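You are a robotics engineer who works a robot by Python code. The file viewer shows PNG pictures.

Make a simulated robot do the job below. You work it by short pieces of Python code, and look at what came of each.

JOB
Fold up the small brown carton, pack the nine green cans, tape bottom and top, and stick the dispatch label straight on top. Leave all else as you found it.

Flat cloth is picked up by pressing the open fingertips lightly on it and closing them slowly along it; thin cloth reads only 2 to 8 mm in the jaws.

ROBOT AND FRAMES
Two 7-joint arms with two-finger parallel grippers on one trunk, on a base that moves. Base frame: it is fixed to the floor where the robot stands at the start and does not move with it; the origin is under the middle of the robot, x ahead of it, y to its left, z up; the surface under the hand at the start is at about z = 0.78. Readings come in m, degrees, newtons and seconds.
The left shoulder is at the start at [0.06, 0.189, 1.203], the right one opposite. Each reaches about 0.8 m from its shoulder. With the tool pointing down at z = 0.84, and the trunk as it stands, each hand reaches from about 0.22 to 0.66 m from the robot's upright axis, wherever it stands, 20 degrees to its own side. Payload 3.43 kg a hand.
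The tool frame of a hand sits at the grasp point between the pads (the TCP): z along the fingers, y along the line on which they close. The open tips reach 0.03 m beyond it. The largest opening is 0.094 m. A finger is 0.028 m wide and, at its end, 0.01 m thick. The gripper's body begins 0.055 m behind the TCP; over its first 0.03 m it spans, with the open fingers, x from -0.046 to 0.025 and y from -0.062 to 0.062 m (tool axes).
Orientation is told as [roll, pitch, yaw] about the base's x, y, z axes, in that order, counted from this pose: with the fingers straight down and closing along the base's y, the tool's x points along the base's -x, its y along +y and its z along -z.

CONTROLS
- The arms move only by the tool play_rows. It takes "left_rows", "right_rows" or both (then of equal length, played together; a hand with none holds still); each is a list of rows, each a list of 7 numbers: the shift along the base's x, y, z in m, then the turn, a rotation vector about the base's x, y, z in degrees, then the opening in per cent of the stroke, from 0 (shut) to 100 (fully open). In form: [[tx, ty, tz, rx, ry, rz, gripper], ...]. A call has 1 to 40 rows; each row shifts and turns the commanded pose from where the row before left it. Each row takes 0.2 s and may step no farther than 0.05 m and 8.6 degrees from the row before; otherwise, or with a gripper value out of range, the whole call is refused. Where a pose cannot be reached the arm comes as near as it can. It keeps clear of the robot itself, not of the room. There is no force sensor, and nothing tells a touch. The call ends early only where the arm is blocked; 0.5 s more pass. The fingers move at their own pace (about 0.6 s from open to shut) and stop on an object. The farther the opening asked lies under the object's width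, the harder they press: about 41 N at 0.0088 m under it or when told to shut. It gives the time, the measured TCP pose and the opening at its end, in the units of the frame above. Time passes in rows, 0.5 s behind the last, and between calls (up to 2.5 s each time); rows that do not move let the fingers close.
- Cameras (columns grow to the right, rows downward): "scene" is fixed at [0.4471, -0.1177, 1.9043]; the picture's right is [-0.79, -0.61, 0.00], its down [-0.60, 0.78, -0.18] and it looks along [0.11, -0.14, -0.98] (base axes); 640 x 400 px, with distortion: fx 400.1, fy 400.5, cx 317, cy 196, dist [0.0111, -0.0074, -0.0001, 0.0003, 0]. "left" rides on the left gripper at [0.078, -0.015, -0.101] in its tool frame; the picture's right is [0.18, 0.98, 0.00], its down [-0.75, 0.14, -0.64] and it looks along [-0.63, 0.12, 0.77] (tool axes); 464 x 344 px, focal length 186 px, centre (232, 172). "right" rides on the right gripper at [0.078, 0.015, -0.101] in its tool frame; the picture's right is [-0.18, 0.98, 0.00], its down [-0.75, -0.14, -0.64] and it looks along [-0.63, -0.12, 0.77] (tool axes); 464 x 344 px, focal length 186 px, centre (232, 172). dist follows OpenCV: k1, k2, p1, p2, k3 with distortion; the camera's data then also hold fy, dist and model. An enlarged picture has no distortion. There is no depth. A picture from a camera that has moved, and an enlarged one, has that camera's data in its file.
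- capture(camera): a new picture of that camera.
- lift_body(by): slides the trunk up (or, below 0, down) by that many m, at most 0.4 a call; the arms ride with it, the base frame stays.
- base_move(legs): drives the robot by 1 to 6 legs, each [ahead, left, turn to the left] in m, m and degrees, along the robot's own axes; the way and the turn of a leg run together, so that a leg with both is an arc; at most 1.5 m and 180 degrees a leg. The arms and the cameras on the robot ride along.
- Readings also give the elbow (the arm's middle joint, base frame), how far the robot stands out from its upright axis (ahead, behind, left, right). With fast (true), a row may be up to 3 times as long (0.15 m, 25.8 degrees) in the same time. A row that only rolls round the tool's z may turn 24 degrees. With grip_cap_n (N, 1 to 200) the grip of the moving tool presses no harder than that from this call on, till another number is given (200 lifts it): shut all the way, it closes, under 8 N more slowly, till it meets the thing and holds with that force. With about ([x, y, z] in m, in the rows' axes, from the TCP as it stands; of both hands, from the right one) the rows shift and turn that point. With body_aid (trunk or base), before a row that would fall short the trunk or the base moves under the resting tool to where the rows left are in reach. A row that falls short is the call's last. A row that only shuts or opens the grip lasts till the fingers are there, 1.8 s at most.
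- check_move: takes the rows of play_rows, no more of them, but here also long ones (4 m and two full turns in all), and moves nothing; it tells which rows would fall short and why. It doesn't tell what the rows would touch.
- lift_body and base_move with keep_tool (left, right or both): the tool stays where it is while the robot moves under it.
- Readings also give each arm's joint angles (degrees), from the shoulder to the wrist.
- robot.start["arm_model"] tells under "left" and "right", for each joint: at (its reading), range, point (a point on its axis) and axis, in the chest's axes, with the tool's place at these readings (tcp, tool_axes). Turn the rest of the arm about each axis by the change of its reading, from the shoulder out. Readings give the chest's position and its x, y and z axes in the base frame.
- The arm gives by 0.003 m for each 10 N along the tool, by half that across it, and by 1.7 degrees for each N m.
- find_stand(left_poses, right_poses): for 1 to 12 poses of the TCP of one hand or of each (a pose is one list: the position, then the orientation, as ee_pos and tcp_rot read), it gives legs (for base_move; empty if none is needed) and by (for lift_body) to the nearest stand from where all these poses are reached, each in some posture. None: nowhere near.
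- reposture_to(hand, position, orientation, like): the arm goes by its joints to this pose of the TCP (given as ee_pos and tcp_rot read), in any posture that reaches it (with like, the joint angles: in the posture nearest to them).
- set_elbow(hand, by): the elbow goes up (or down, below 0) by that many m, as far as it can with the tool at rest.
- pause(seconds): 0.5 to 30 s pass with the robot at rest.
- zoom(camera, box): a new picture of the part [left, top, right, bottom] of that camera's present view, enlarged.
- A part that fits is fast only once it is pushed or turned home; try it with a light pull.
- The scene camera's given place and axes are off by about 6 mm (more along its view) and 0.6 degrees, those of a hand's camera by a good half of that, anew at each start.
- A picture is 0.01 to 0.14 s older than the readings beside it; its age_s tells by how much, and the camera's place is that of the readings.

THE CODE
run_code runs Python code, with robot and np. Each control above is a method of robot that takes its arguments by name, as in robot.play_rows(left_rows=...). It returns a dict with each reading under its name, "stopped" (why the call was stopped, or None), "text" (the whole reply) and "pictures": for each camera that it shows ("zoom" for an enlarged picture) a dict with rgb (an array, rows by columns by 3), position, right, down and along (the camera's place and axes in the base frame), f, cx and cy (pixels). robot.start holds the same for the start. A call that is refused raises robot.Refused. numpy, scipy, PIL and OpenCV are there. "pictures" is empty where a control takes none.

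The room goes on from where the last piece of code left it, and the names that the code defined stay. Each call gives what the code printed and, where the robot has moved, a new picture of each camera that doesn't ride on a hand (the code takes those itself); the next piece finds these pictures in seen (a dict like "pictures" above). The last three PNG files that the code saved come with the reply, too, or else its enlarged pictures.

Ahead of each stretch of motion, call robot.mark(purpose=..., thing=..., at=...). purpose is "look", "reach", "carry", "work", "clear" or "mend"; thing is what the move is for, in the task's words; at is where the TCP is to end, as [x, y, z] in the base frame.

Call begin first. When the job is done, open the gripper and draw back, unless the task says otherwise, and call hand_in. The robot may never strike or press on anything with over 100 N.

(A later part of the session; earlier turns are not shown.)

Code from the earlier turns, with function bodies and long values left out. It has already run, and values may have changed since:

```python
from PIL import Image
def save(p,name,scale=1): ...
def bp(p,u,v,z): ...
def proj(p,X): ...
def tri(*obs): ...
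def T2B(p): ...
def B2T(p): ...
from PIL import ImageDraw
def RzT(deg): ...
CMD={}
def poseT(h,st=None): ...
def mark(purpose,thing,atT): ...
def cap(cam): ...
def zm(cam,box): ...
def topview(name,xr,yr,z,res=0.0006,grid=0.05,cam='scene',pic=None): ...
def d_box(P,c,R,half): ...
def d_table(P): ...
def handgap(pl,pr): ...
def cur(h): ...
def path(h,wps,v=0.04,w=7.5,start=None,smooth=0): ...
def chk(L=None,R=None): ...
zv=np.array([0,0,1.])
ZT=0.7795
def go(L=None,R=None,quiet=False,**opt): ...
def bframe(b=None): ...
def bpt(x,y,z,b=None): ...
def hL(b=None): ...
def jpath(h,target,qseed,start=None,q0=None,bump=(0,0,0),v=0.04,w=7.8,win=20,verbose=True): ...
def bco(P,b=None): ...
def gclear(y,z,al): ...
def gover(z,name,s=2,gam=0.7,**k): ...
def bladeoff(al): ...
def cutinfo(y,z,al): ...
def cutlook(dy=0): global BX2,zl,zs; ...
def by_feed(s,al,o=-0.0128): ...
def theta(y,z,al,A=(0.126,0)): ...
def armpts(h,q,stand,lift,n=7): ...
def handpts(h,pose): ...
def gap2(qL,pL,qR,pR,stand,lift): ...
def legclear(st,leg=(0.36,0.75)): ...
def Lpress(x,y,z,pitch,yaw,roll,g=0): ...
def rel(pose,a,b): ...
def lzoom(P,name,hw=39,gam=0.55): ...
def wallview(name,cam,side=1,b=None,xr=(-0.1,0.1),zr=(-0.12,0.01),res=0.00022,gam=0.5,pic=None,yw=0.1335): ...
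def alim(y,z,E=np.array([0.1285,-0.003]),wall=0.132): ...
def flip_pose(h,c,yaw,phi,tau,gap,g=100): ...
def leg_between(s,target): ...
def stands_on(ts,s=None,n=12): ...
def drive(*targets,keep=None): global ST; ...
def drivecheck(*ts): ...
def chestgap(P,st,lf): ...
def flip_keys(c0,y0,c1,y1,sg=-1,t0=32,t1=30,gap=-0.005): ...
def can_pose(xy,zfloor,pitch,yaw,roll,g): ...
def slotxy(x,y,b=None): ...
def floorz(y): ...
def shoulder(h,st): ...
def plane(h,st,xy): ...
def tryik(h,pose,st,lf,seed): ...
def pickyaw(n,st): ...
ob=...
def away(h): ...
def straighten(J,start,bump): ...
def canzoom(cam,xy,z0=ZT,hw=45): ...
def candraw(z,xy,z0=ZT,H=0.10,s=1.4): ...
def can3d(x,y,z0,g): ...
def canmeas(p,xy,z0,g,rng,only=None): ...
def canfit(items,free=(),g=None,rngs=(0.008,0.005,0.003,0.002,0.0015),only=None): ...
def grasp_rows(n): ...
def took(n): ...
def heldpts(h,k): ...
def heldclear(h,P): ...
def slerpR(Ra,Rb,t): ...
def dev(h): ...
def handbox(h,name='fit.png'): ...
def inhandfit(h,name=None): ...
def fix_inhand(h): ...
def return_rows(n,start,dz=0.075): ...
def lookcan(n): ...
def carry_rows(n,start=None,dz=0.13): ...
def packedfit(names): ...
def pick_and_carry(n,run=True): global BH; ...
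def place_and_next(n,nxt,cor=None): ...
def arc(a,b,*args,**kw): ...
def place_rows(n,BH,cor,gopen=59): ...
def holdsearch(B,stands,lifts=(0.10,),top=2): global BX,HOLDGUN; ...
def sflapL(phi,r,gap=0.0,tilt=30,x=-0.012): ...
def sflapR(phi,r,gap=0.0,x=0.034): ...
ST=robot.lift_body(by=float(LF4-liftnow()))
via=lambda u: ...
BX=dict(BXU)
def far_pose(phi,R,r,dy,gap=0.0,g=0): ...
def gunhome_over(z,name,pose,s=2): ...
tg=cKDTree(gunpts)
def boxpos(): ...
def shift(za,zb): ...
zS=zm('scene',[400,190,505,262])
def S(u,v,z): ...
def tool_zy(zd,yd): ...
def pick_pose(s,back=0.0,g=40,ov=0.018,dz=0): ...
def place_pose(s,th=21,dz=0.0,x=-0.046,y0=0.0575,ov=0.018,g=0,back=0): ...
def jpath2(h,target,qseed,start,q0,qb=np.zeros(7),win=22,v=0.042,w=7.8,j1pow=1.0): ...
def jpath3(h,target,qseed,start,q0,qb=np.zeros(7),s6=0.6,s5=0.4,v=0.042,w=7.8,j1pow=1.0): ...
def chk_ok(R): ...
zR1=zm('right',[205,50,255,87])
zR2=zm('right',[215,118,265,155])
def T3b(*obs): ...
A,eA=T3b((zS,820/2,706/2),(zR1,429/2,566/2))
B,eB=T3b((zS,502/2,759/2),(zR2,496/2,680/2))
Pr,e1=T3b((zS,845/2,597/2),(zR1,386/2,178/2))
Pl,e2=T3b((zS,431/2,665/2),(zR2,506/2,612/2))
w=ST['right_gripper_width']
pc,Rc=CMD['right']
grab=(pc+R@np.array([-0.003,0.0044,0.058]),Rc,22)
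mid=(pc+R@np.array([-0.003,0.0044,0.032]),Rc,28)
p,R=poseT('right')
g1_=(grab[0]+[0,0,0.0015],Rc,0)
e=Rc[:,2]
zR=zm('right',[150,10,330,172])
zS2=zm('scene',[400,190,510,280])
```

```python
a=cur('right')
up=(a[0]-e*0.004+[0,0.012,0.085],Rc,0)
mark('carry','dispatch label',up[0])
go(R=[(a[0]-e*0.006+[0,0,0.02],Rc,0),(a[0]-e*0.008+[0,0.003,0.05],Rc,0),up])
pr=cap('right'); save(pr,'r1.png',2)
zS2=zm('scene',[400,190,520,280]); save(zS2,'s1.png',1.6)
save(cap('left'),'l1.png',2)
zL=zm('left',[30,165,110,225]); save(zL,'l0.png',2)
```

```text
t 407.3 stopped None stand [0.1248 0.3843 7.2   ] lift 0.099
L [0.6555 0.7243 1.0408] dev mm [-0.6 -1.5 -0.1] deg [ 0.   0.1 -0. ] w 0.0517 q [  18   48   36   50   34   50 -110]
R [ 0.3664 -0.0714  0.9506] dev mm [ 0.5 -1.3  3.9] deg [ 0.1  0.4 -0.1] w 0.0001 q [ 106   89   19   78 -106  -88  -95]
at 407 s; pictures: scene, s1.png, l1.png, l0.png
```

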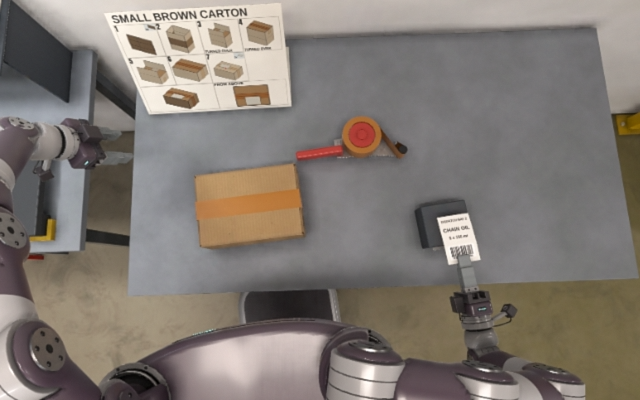

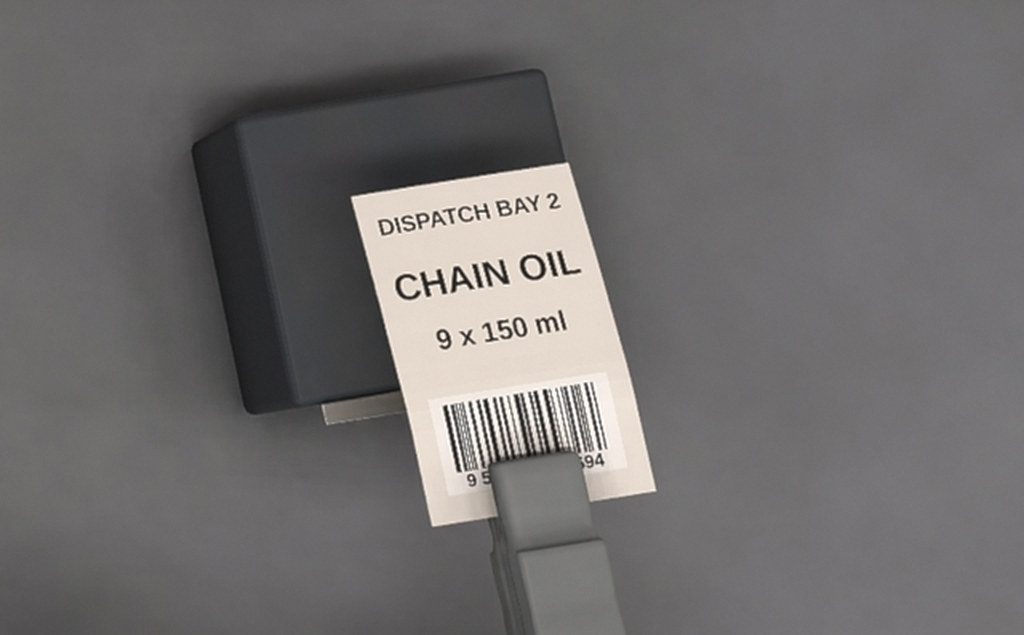

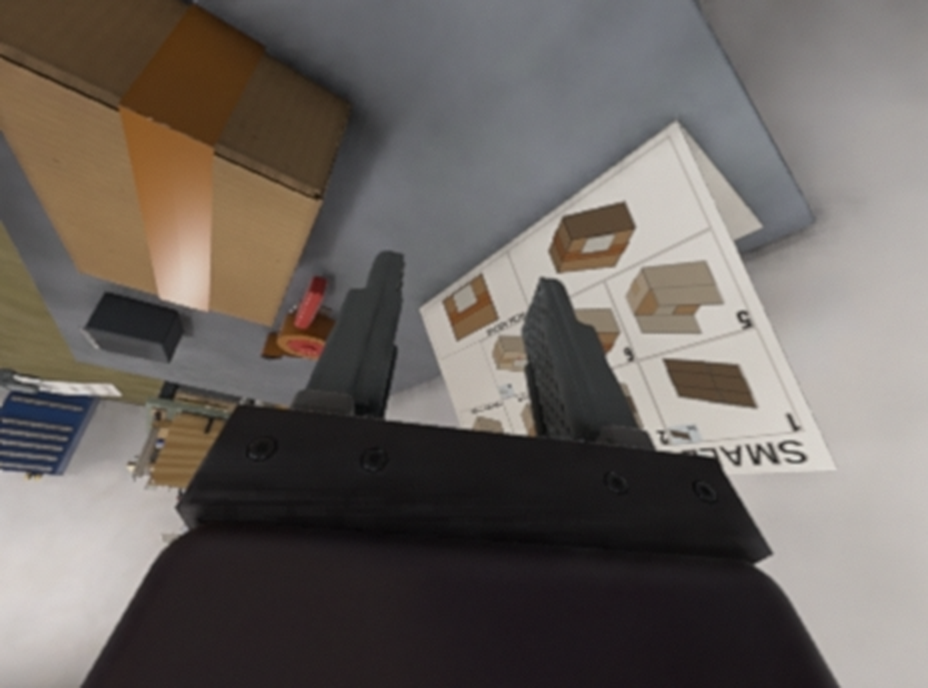

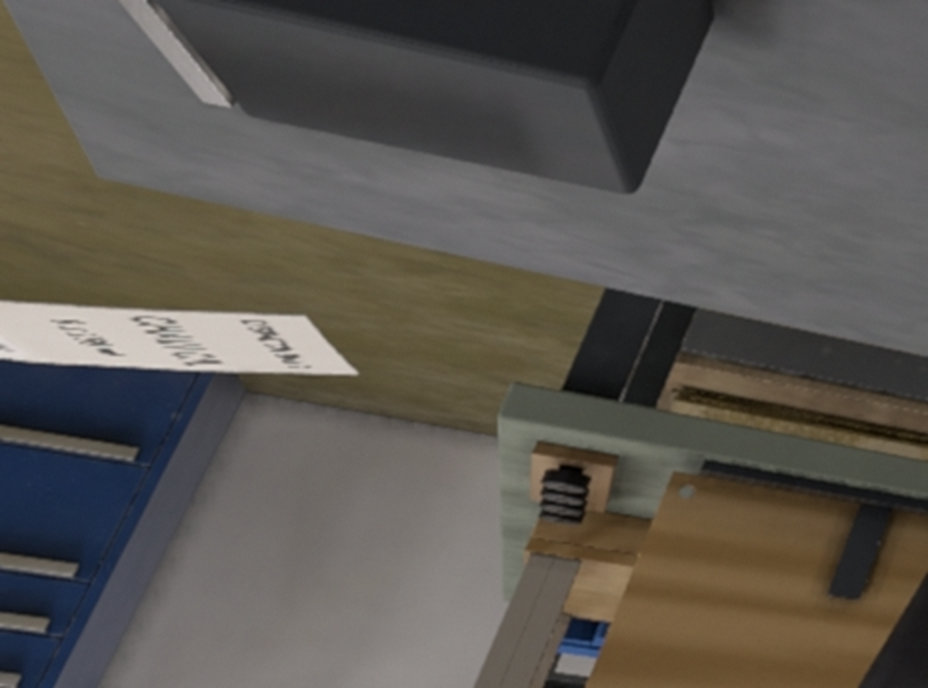

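```python
zR=zm('right',[150,5,330,172]); save(zR,'r2.png',2.5)
zS2=zm('scene',[420,205,500,275]); save(zS2,'s1.png',2)
zL=zm('left',[0,170,70,222]); save(zL,'l0.png',2)
```

```text
at 407 s; pictures: r2.png, s1.png, l0.png
```

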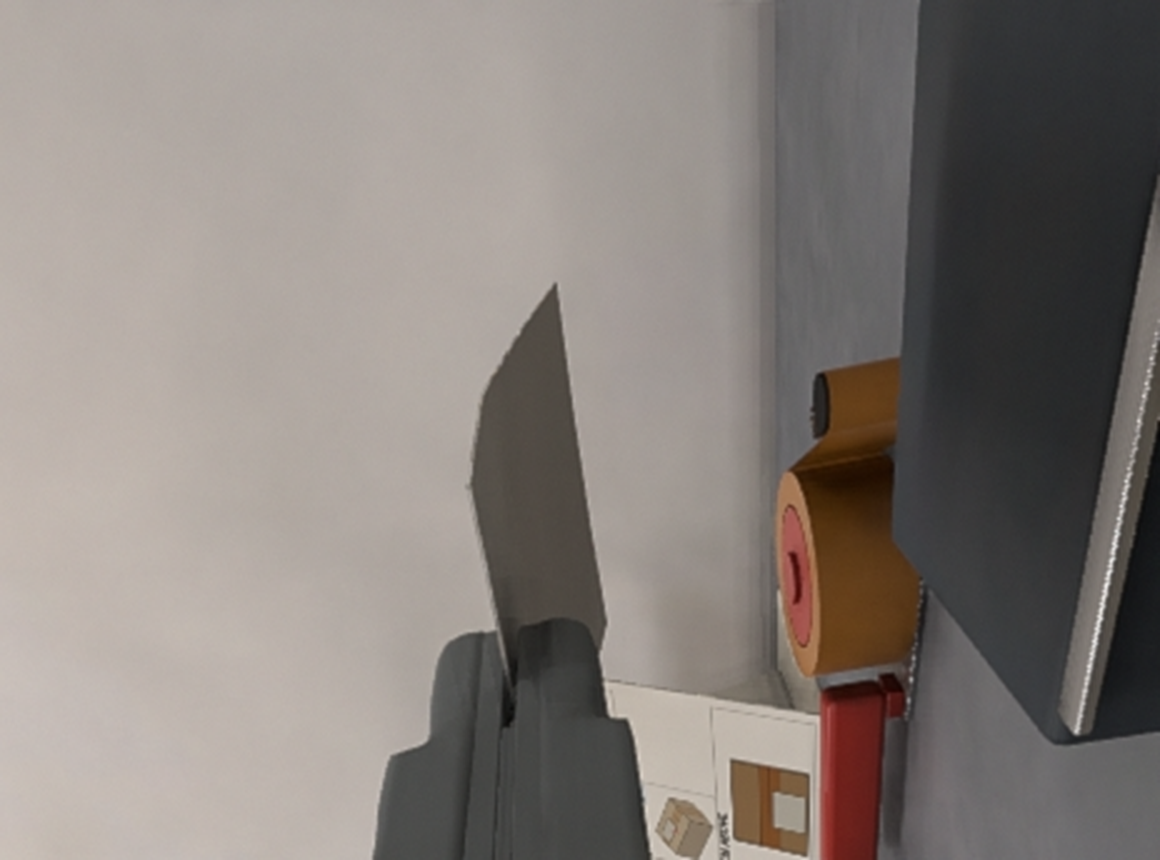

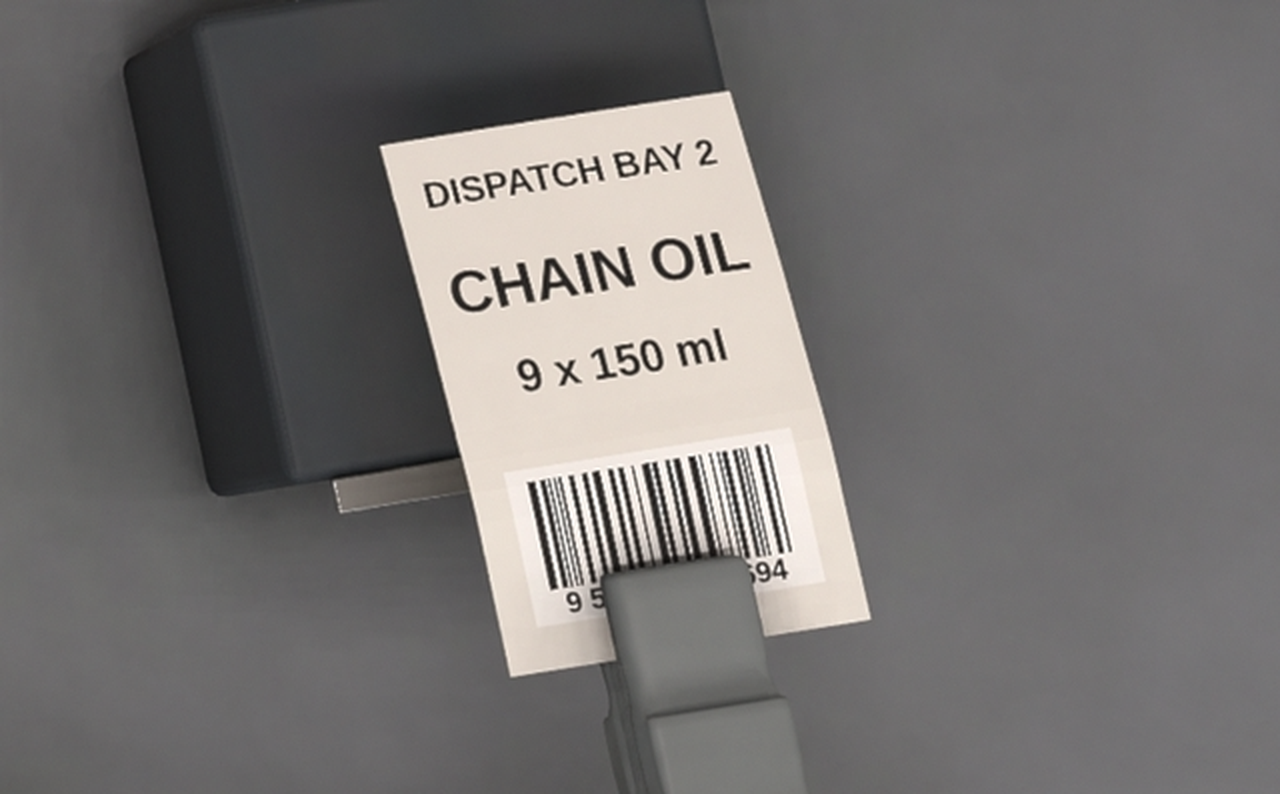

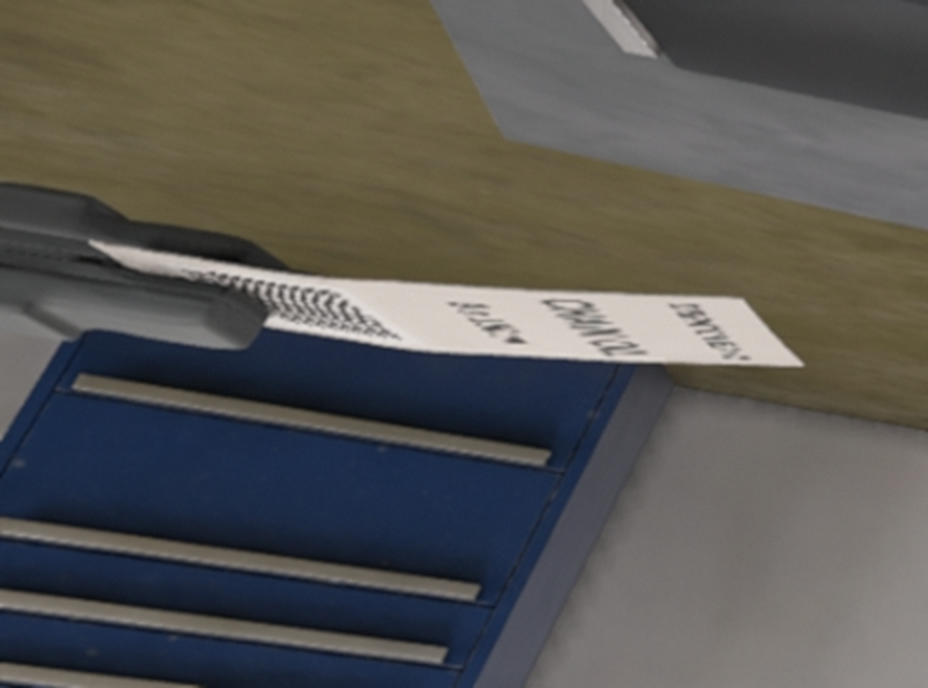

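```python
p,R=poseT('right')
obsl={'farR':((zS2,731/2,91/2),(zR,556/2.5,283/2.5)),'farL':((zS2,380/2,145/2),(zR,607/2.5,624/2.5)),'nearR':((zS2,871/2,619/2),(zR,469/2.5,487/2.5))}
LT={}
for k,o in obsl.items():
    X,e_=T3b(*o); LT[k]=(X-p)@R; print(k,LT[k].round(4),e_)
X=B2T(bp(zS2,511/2,677/2,(p+R@LT['nearR'])[2])); LT['nearL']=(X-p)@R; print('nearL',LT['nearL'].round(4))
print('yaw in grip',np.degrees(np.arctan2(LT['farR'][2]-LT['farL'][2],LT['farR'][0]-LT['farL'][0])),np.degrees(np.arctan2(LT['nearR'][2]-LT['nearL'][2],LT['nearR'][0]-LT['nearL'][0])))
topview('top1.png',(0.41,0.67),(0.28,0.63),0.896,res=0.00035,grid=0)
im=Image.open('top1.png'); d=ImageDraw.Draw(im)
for x,y in [(0.0925,0.1317),(0.0925,-0.1317),(-0.0925,0.1317),(-0.0925,-0.1317),(0.024,0.1317),(0.024,-0.1317),(-0.024,0.1317),(-0.024,-0.1317),(0,0),(-0.008,0.0575),(-0.008,-0.0575),(-0.084,0.0575),(-0.084,-0.0575)]:
    q_=bpt(x,y,0); u=(0.63-q_[1])/0.00035; v=(0.67-q_[0])/0.00035; d.ellipse([u-3,v-3,u+3,v+3],outline=(255,0,0))
im.save('top1.png')
zc=zm('left',[212,130,256,175]); save(zc,'card.png',2)
```

```text
farR [0.041  0.0112 0.1267] [0.0005, 0.0005]
farL [-0.0353  0.0117  0.127 ] [0.0001, 0.0001]
nearR [ 0.041  -0.      0.0129] [0.0001, 0.0001]
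nearL [-0.0354  0.0002  0.0128]
yaw in grip -0.27775321486924087 0.050116580519913634
at 407 s; pictures: top1.png, card.png
```

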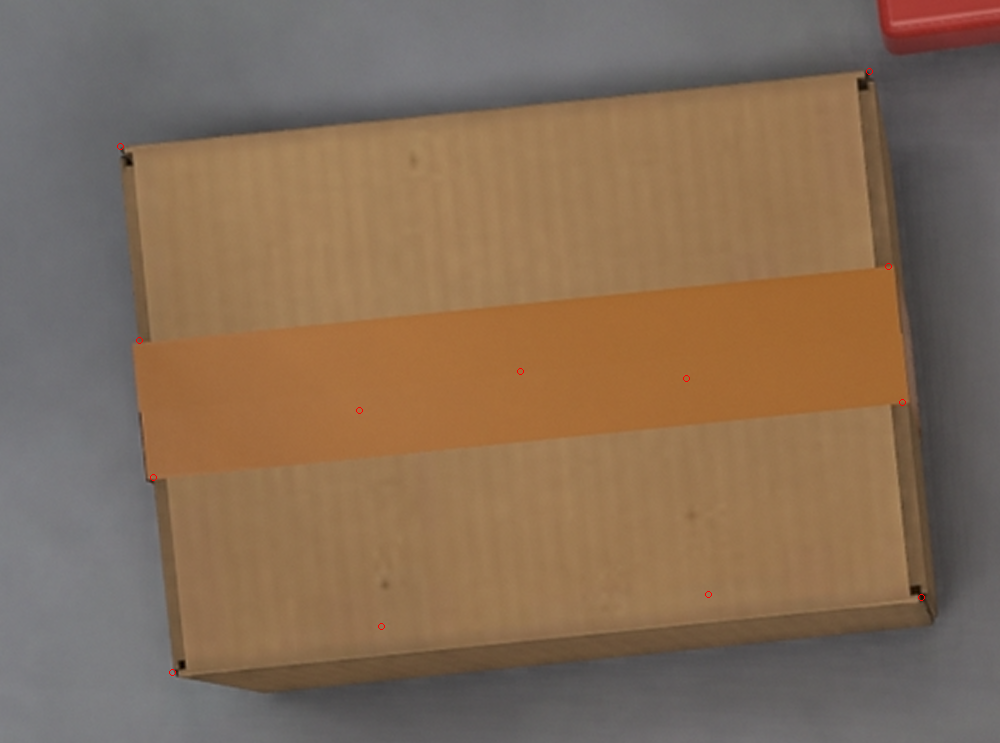

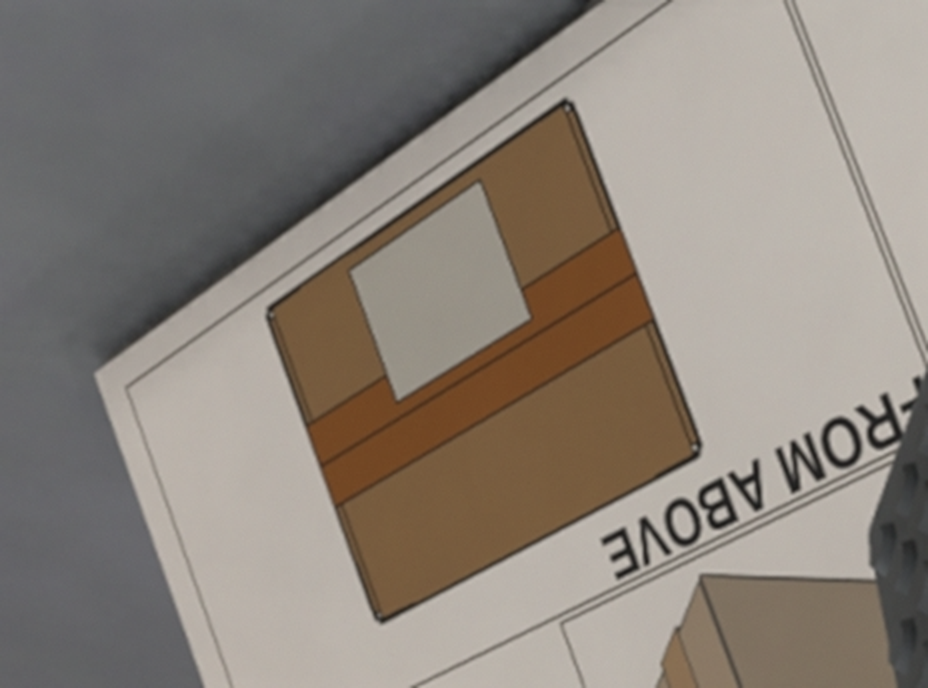

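```python
TOPZ=0.896; LX=-0.046; LL=0.1145; SEG=LL/3; LZ0=0.0128; LX0=0.0028
def lab_pose(th,psi,dz=0.0,g=0,back=0.0,dx=0.0,dy=0.0):
    """far end of the label dz above its place; the two far strips rise at psi, the gripped strip at th"""
    c,ex,ey,nx=bframe(); t=np.radians(th); s=np.radians(psi)
    F=bpt(LX+dx,LL/2+dy,TOPZ+0.0005+dz); H=F+2*SEG*(-ey*np.cos(s)+zv*np.sin(s))
    e=ey*np.cos(t)-zv*np.sin(t); R=tool_zy(e,[0,0,-1])
    return (H-R@np.array([LX0,0,LZ0+SEG+back]),R,g)
def labpts(k,droop=8.5):
    t=np.radians(droop); P=[[LX0+a,0,LZ0+b] for a in(-.038,0,.038) for b in (0,SEG)]+[[LX0+a,r*np.sin(t),LZ0+SEG+r*np.cos(t)] for a in(-.038,0,.038) for r in (SEG,2*SEG)]
    return np.array(P)@k[1].T+k[0]
hov=lab_pose(20,28,dz=0.015)
J=jpath('right',hov,[6,64,46,69,-97,-69,-89],bump=(0,0,0.03))
ob['box']=lambda P,i:d_box(P,bpt(0,0,(TOPZ+ZT)/2),RzT(BX['yaw']),np.array([0.094,0.1345,(TOPZ-ZT)/2]))
print(len(J),{n:round(float(min(f(np.vstack([handpts('right',k),labpts(k)]),0) for k in J)),3) for n,f in ob.items() if n not in('gun','label')},'gun',round(min(tg.query(np.vstack([handpts('right',k),labpts(k)]))[0].min() for k in J),3))
print([np.round(k[0],2).tolist() for k in J[::2]])
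LAY=[lab_pose(20,28,dz=0.004),lab_pose(22,27),lab_pose(26,19),lab_pose(30,12),lab_pose(33,6),lab_pose(35,2)]
print('hand-box',[round(float(ob['box'](handpts('right',k),0)),4) for k in LAY])
def Lp(y,z,g=30,tilt=15,x=LX):
    p_,R_,_=Lpress(x,y,z+TOPZ-hL()-0.003,tilt,BX['yaw']-90,0); return (p_,R_,g)
Lh=Lp(0.075,0.06)
PL=path('left',[Lh+(len(J),)])
print(handgap(PL,J),[handgap([Lp(y,0)],[LAY[-1]]) for y in (0.036,0.0)],'L-box',min(ob['box'](handpts('left',k),0) for k in PL))
chk(PL+[Lh]*6+[Lp(0.036,0),Lp(0,0)],J+LAY+[LAY[-1]]*2)
```

```text
q1 [  9.  59.  48.  74. -98. -70. -90.] 0.0
14 {'box': 0.015, 'card': 0.264, 'disp': 0.059} gun 0.127
[[0.4, -0.05, 0.95], [0.46, -0.01, 0.97], [0.5, 0.06, 0.98], [0.53, 0.13, 0.99], [0.55, 0.2, 0.99], [0.54, 0.28, 0.98], [0.52, 0.35, 0.97]]
hand-box [0.0221, 0.0211, 0.0197, 0.0182, 0.0115, 0.007]
(0.0879, 13) [(0.0554, 0), (0.0207, 0)] L-box 0.05999999999999994
check(22/1): every row is in reach
at 407 s; pictures: scene
```

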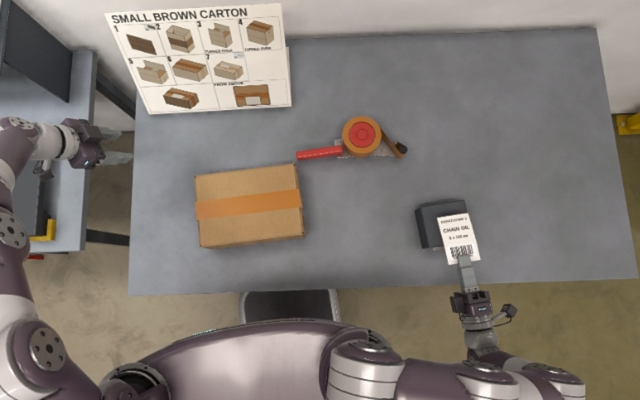

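```python
hov=lab_pose(20,28,dz=0.02)
J=jpath('right',hov,[6,64,46,69,-97,-69,-89],bump=(0,0,0.04),v=0.038,w=7.0)
PL=path('left',[Lh+(len(J),)])
mark('carry','dispatch label',LAY[-1][0])
go(PL,J)
pl=cap('left'); save(pl,'l1.png',2); pr=cap('right'); save(pr,'r1.png',2)
zS2=zm('scene',[190,165,320,255]); save(zS2,'s1.png',2)
```

```text
q1 [  9.  58.  48.  74. -98. -70. -90.] 0.0
t 411.5 stopped None stand [0.1248 0.3843 7.2   ] lift 0.102
L [0.4846 0.5248 0.99  ] dev mm [-1.3 -0.7  1.4] deg [ 0.1  0.2 -0.2] w 0.0278 q [  -8   16   68   79   46   21 -127]
R [0.495  0.3828 0.9705] dev mm [-2.1 -2.3  0.7] deg [-0.2  0.1  0.1] w 0.0002 q [ 10  71  22  95 -96 -69 -98]
at 412 s; pictures: scene, l1.png, r1.png, s1.png
```

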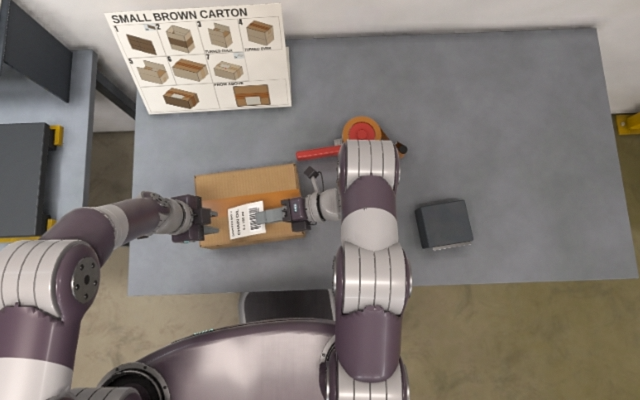

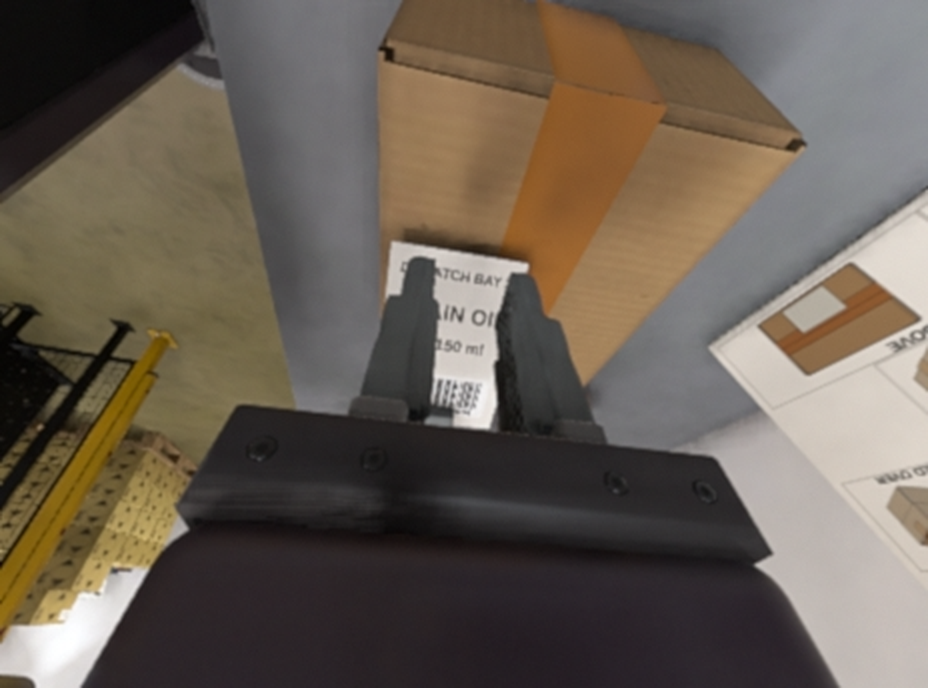

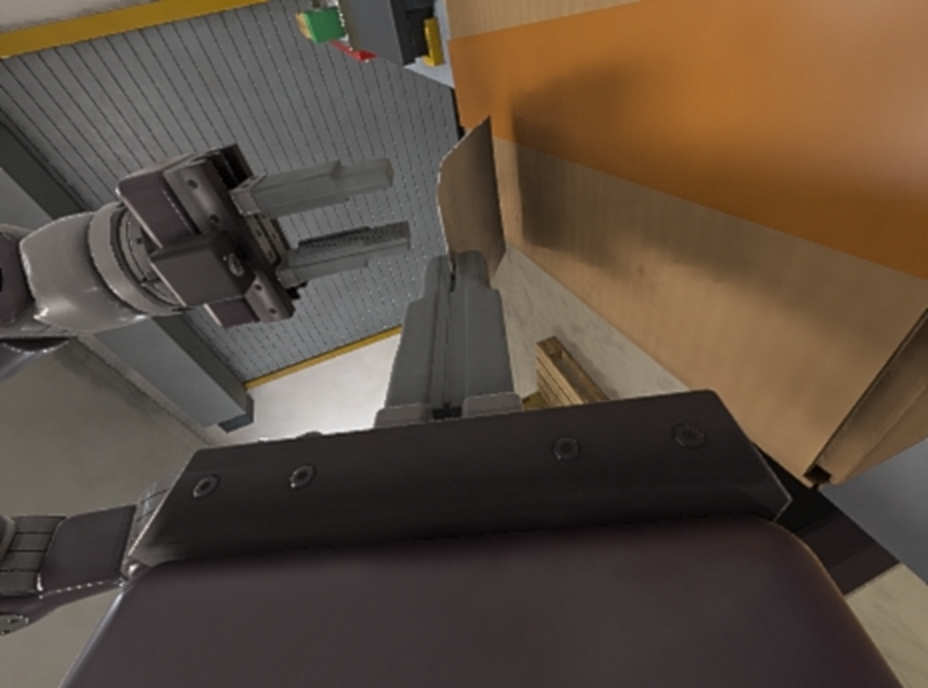

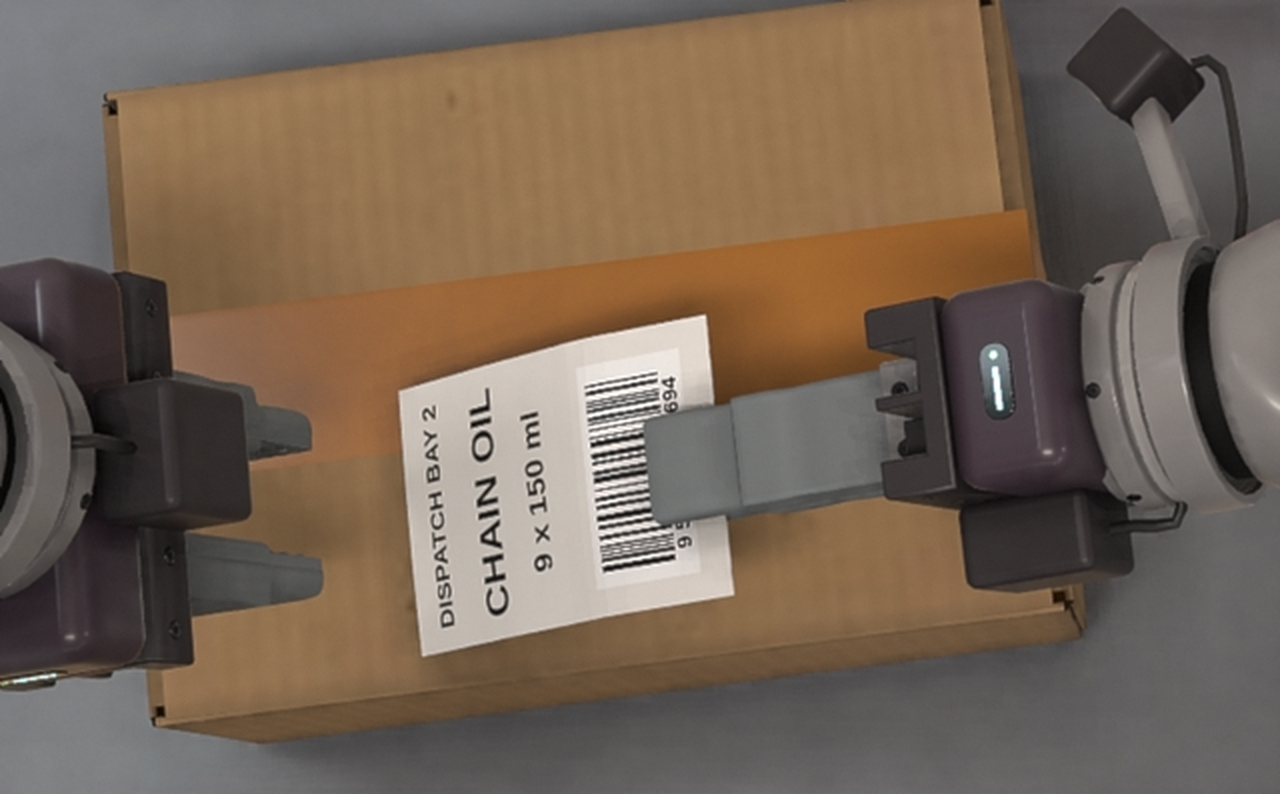

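```python
def bc(X): v=bco(X); v[2]+=hL()+0.003; return v.round(4)
for nm,o in {'lab far-seam':((zS2,398/2,390/2),(pl,528/2,263/2),(pr,490/2,117/2)),'lab far-edge':((zS2,422/2,657/2),(pl,392/2,241/2),(pr,506/2,247/2)),
             'lab near-seam':((zS2,706/2,315/2),(pr,438/2,201/2)),
             'box LN flap corner':((zS2,164/2,715/2),(pl,391/2,62/2)),'box LF flap corner':((zS2,118/2,101/2),(pl,793/2,151/2)),'box RN':((zS2,1051/2,602/2),(pr,806/2,473/2))}.items():
    X,e_=T3b(*o); print(nm,bc(X),e_)
p,R=poseT('right')
for nm,uv,zz in [('near-seam',(706,315),None),('near-edge',(734,595),None)]:
    zt=(p+R@np.array([0,0,LZ0]))[2]; print(nm,bc(B2T(bp(zS2,uv[0]/2,uv[1]/2,zt))))
print('model',[bc(x) for x in labpts((p,R,0))[[0,4,7,11]]])
```

```text
lab far-seam [-0.0091  0.051   0.9065] [0.0009, 0.0002, 0.0008]
lab far-edge [-0.0838  0.0509  0.9065] [0.0012, 0.0006, 0.0008]
lab near-seam [-0.0092 -0.0459  0.9654] [0.0009, 0.0009]
box LN flap corner [-0.0891  0.1269  0.8948] [0.0022, 0.0022]
box LF flap corner [0.0891 0.1271 0.8928] [0.0017, 0.0017]
box RN [-0.0906 -0.127   0.8937] [0.0001, 0.0001]
near-seam [-0.0085 -0.0457  0.9661]
near-edge [-0.0847 -0.0454  0.9661]
model [array([-0.0864, -0.0481,  0.9661]), array([-0.0104, -0.048 ,  0.966 ]), array([-0.0866,  0.0546,  0.9163]), array([-0.0106,  0.0548,  0.9162])]
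at 412 s; pictures: none, as the robot has not moved
```

```python
TOPZ=0.8945
LAY=[lab_pose(20,37.4,dz=0.004),lab_pose(20,37,dz=0),lab_pose(22,31),lab_pose(24,25),lab_pose(26,19),lab_pose(29,13),lab_pose(32,8)]
print('hand-box',[round(float(ob['box'](handpts('right',k),0)),4) for k in LAY])
go(R=LAY)
pl=cap('left'); save(pl,'l1.png',2); pr=cap('right'); save(pr,'r1.png',2)
zS2=zm('scene',[190,165,320,255]); save(zS2,'s1.png',2)
```

```text
hand-box [0.0326, 0.0282, 0.0257, 0.0229, 0.0197, 0.0186, 0.0138]
t 413.3 stopped None stand [0.1248 0.3843 7.2   ] lift 0.102
L [0.4847 0.5251 0.99  ] dev mm [-1.2 -0.4  1.4] deg [ 0.1  0.2 -0.2] w 0.0278 q [  -8   16   68   79   46   21 -127]
R [0.4979 0.3815 0.9334] dev mm [ 0.4 -0.1  0.8] deg [-0.1  0.3  0. ] w 0.0002 q [  7  70  23  95 -91 -58 -99]
at 413 s; pictures: scene, l1.png, r1.png, s1.png
```

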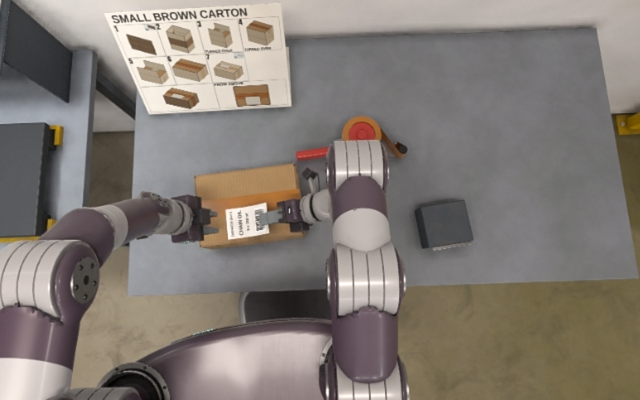

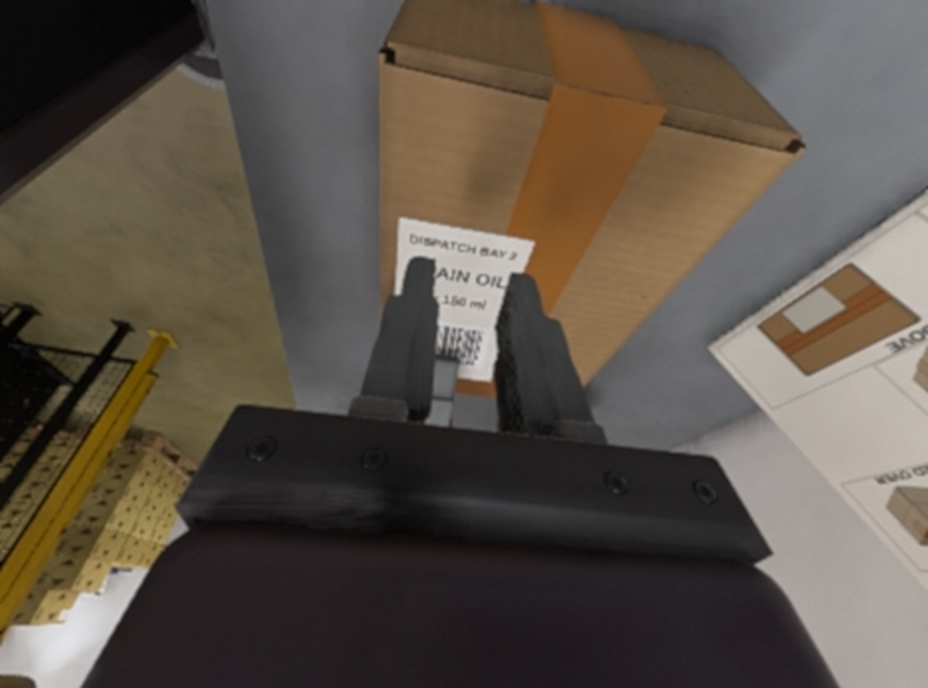

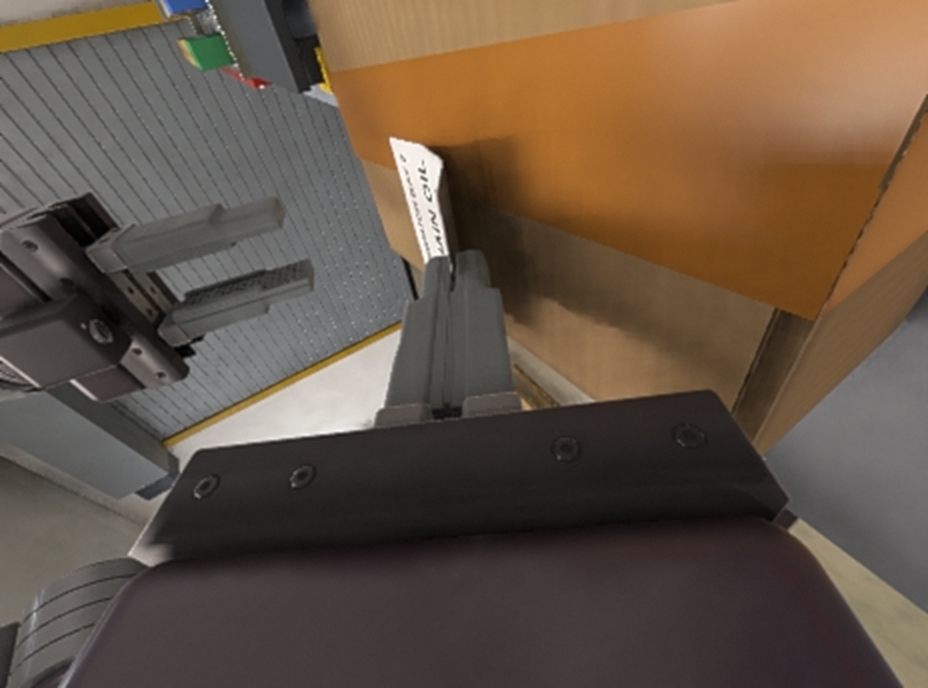

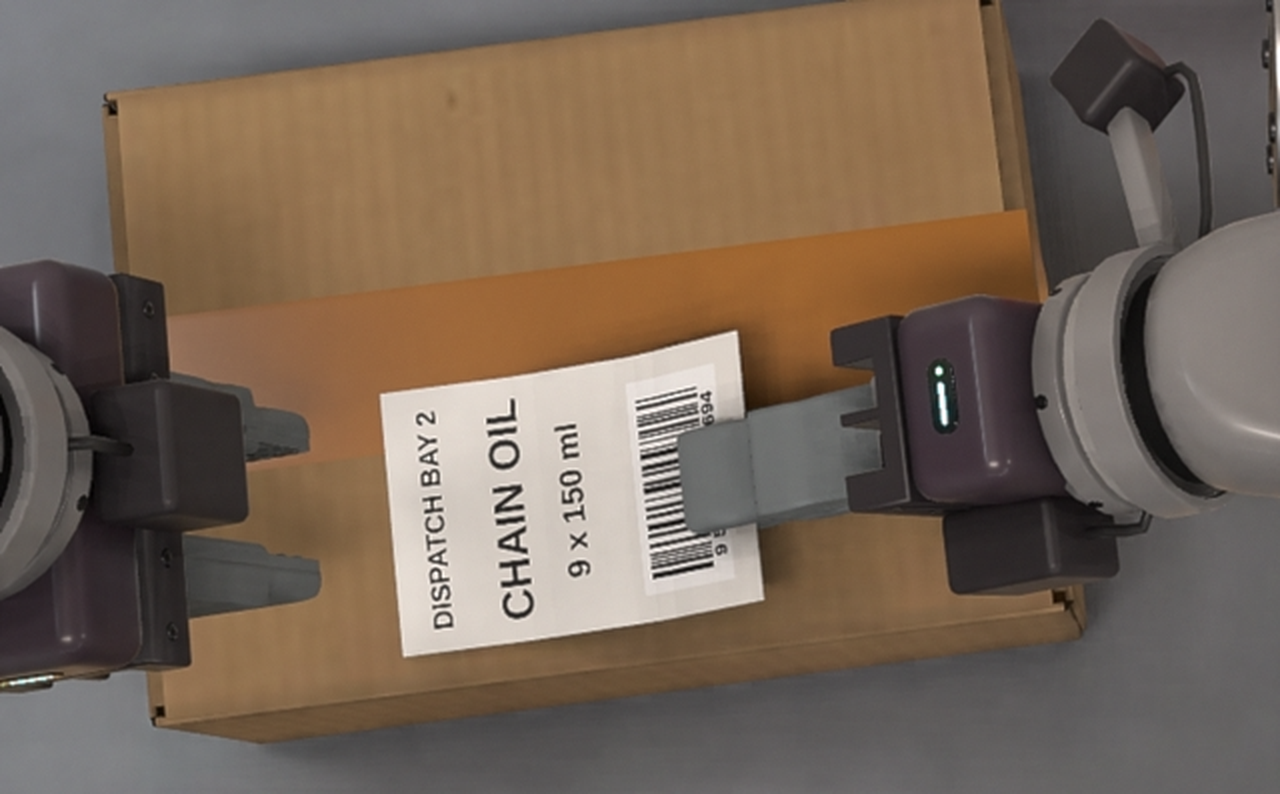

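```python
P4={}
for nm,o in {'far-seam':((zS2,380/2,394/2),(pl,535/2,240/2),(pr,390/2,137/2)),'far-edge':((zS2,403/2,657/2),(pl,399/2,217/2))}.items():
    X,e_=T3b(*o); P4[nm]=bc(X); print(nm,bc(X),e_)
print([bc(B2T(bp(zS2,u/2,v/2,0.896))) for u,v in [(380,394),(403,657)]])
p,R=poseT('right'); zt=(p+R@np.array([0,0,LZ0]))[2]
print([bc(B2T(bp(zS2,u/2,v/2,zt))) for u,v in [(737,330),(765,600)]])
zR=zm('right',[180,55,260,145]); save(zR,'r2.png',2)
```

```text
far-seam [-0.0068  0.0585  0.8946] [0.0004, 0.0002, 0.0005]
far-edge [-0.0823  0.0583  0.8954] [0.0009, 0.0009]
[array([-0.0068,  0.0585,  0.896 ]), array([-0.0833,  0.0584,  0.896 ])]
[array([-0.0065, -0.0493,  0.9266]), array([-0.0831, -0.0492,  0.9266])]
at 413 s; pictures: r2.png
```

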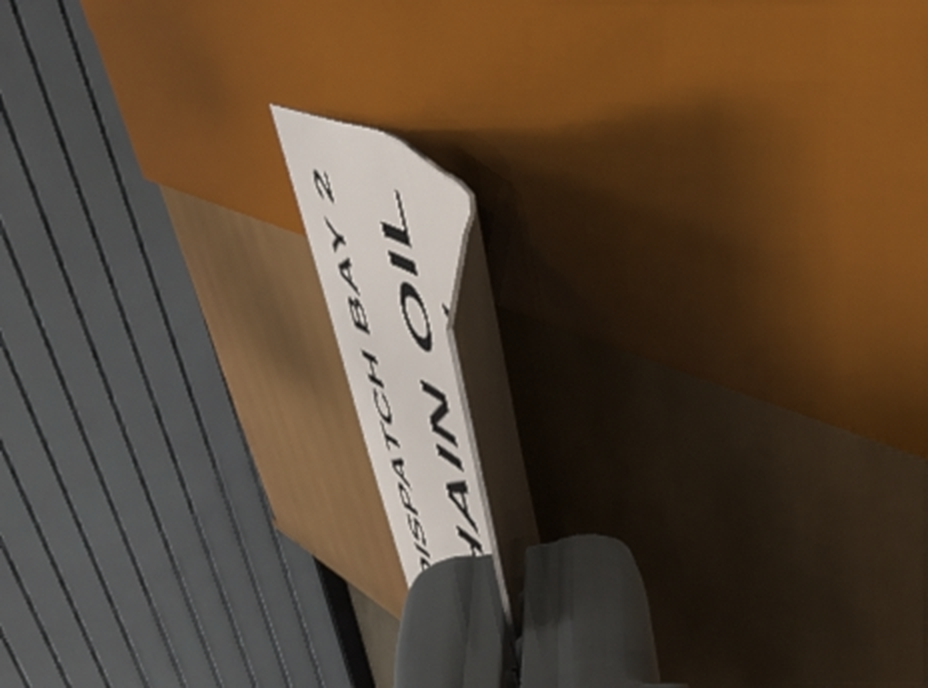

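```python
LX=-0.045
def Lp(y,z,g=34,tilt=12,x=None):
    p_,R_,_=Lpress(LX if x is None else x,y,z+TOPZ-hL()-0.003,tilt,BX['yaw']-90,0); return (p_,R_,g)
PL=[Lp(0.052,0.036),Lp(0.038,0.014),Lp(0.035,0.003),Lp(0.035,-0.003),Lp(0.035,-0.006)]
print(handgap(PL,[cur('right')]*5)); chk(PL)
mark('work','dispatch label',PL[-1][0])
go(PL)
pl=cap('left'); save(pl,'l1.png',2); zR=zm('right',[170,45,270,145]); save(zR,'r2.png',2)
zS2=zm('scene',[190,165,320,255]); save(zS2,'s1.png',2)
```

```text
(0.0556, 2)
check(5/1): every row is in reach
t 414.6 stopped None stand [0.1248 0.3843 7.2   ] lift 0.102
L [0.4887 0.4837 0.9265] dev mm [-2.3 -0.5  5.7] deg [ 0.2 -0.1 -0.2] w 0.0316 q [ -17   30   69   68   49   15 -122]
R [0.4986 0.3806 0.9343] dev mm [ 1.2 -1.   1.7] deg [-0.1 -0.2 -0.1] w 0.0002 q [  7  70  23  95 -91 -58 -99]
at 415 s; pictures: scene, l1.png, r2.png, s1.png
```

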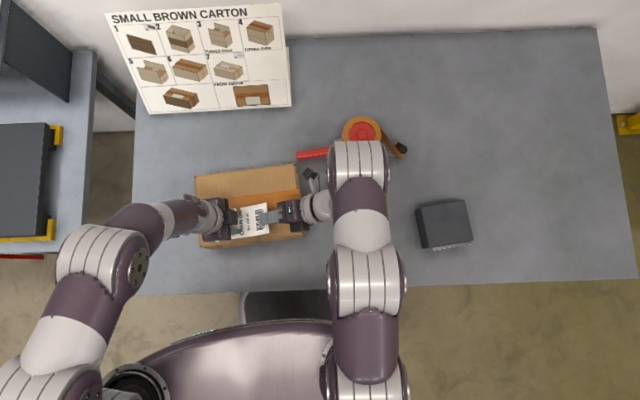

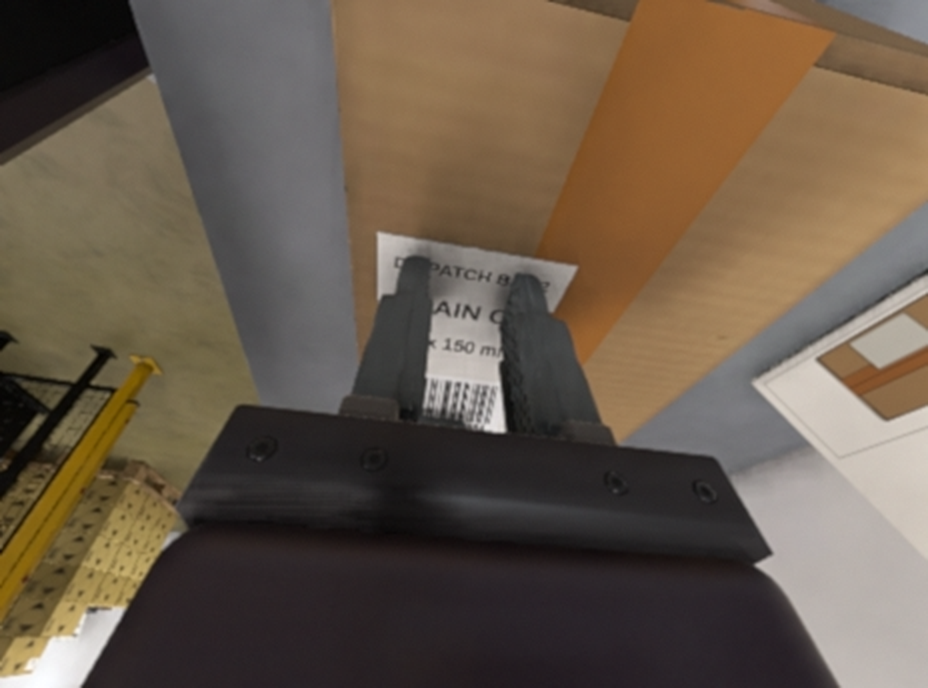

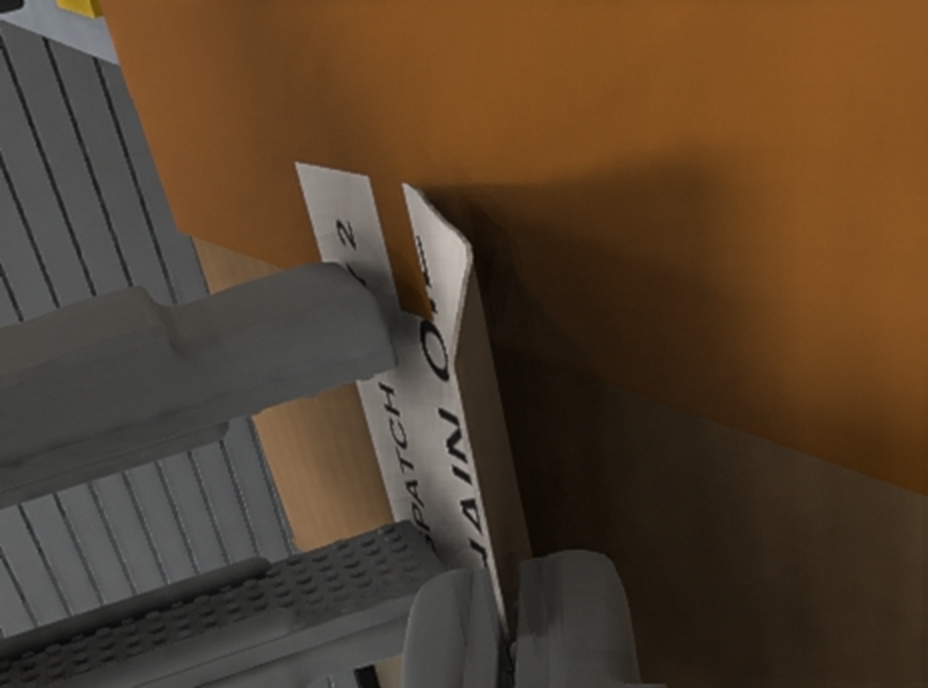

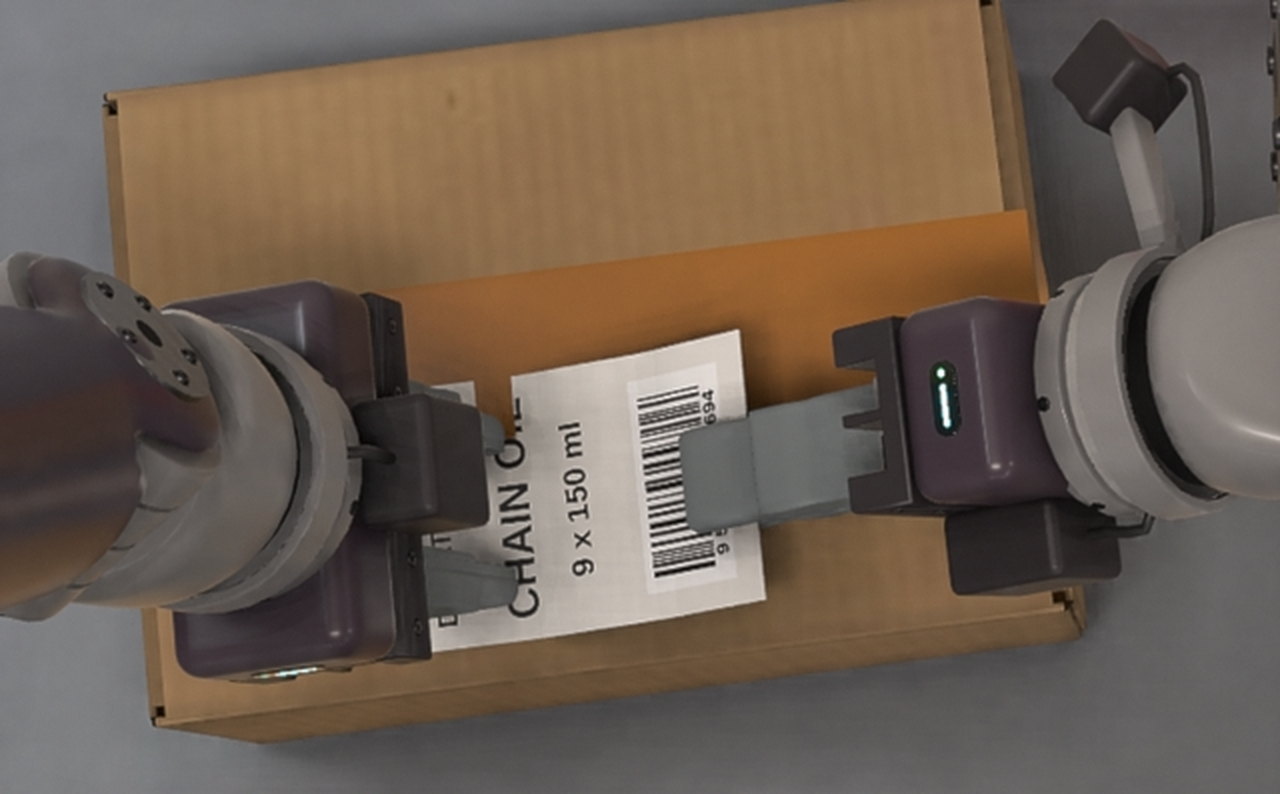

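```python
a=cur('right'); e=a[1][:,2]
PR=[(a[0],a[1],10),(a[0]-e*0.012,a[1],10),(a[0]-e*0.035,a[1],10),(a[0]-e*0.075,a[1],45),(a[0]-e*0.118,a[1],100),(a[0]-e*0.15,a[1],100)]
print([round(float(ob['box'](handpts('right',k),0)),4) for k in PR]); chk(R=PR)
mark('clear','dispatch label',PR[-1][0])
go(R=PR)
pl=cap('left'); save(pl,'l1.png',2); pr=cap('right'); save(pr,'r1.png',2)
zS2=zm('scene',[190,165,320,255]); save(zS2,'s1.png',2)
```

```text
[0.0098, 0.0161, 0.0283, 0.0356, 0.0484, 0.0796]
check(6/1): every row is in reach
t 416.6 stopped None stand [0.1249 0.3844 7.2   ] lift 0.102
L [0.4888 0.4835 0.9265] dev mm [-2.2 -0.7  5.7] deg [ 0.3 -0.1 -0.3] w 0.0316 q [ -17   30   69   68   49   15 -122]
R [0.5084 0.2552 1.0101] dev mm [-1.7  0.2 -2. ] deg [-0.1  0.1 -0.2] w 0.0941 q [  29   58   18  102 -118  -58  -89]
at 417 s; pictures: scene, l1.png, r1.png, s1.png
```

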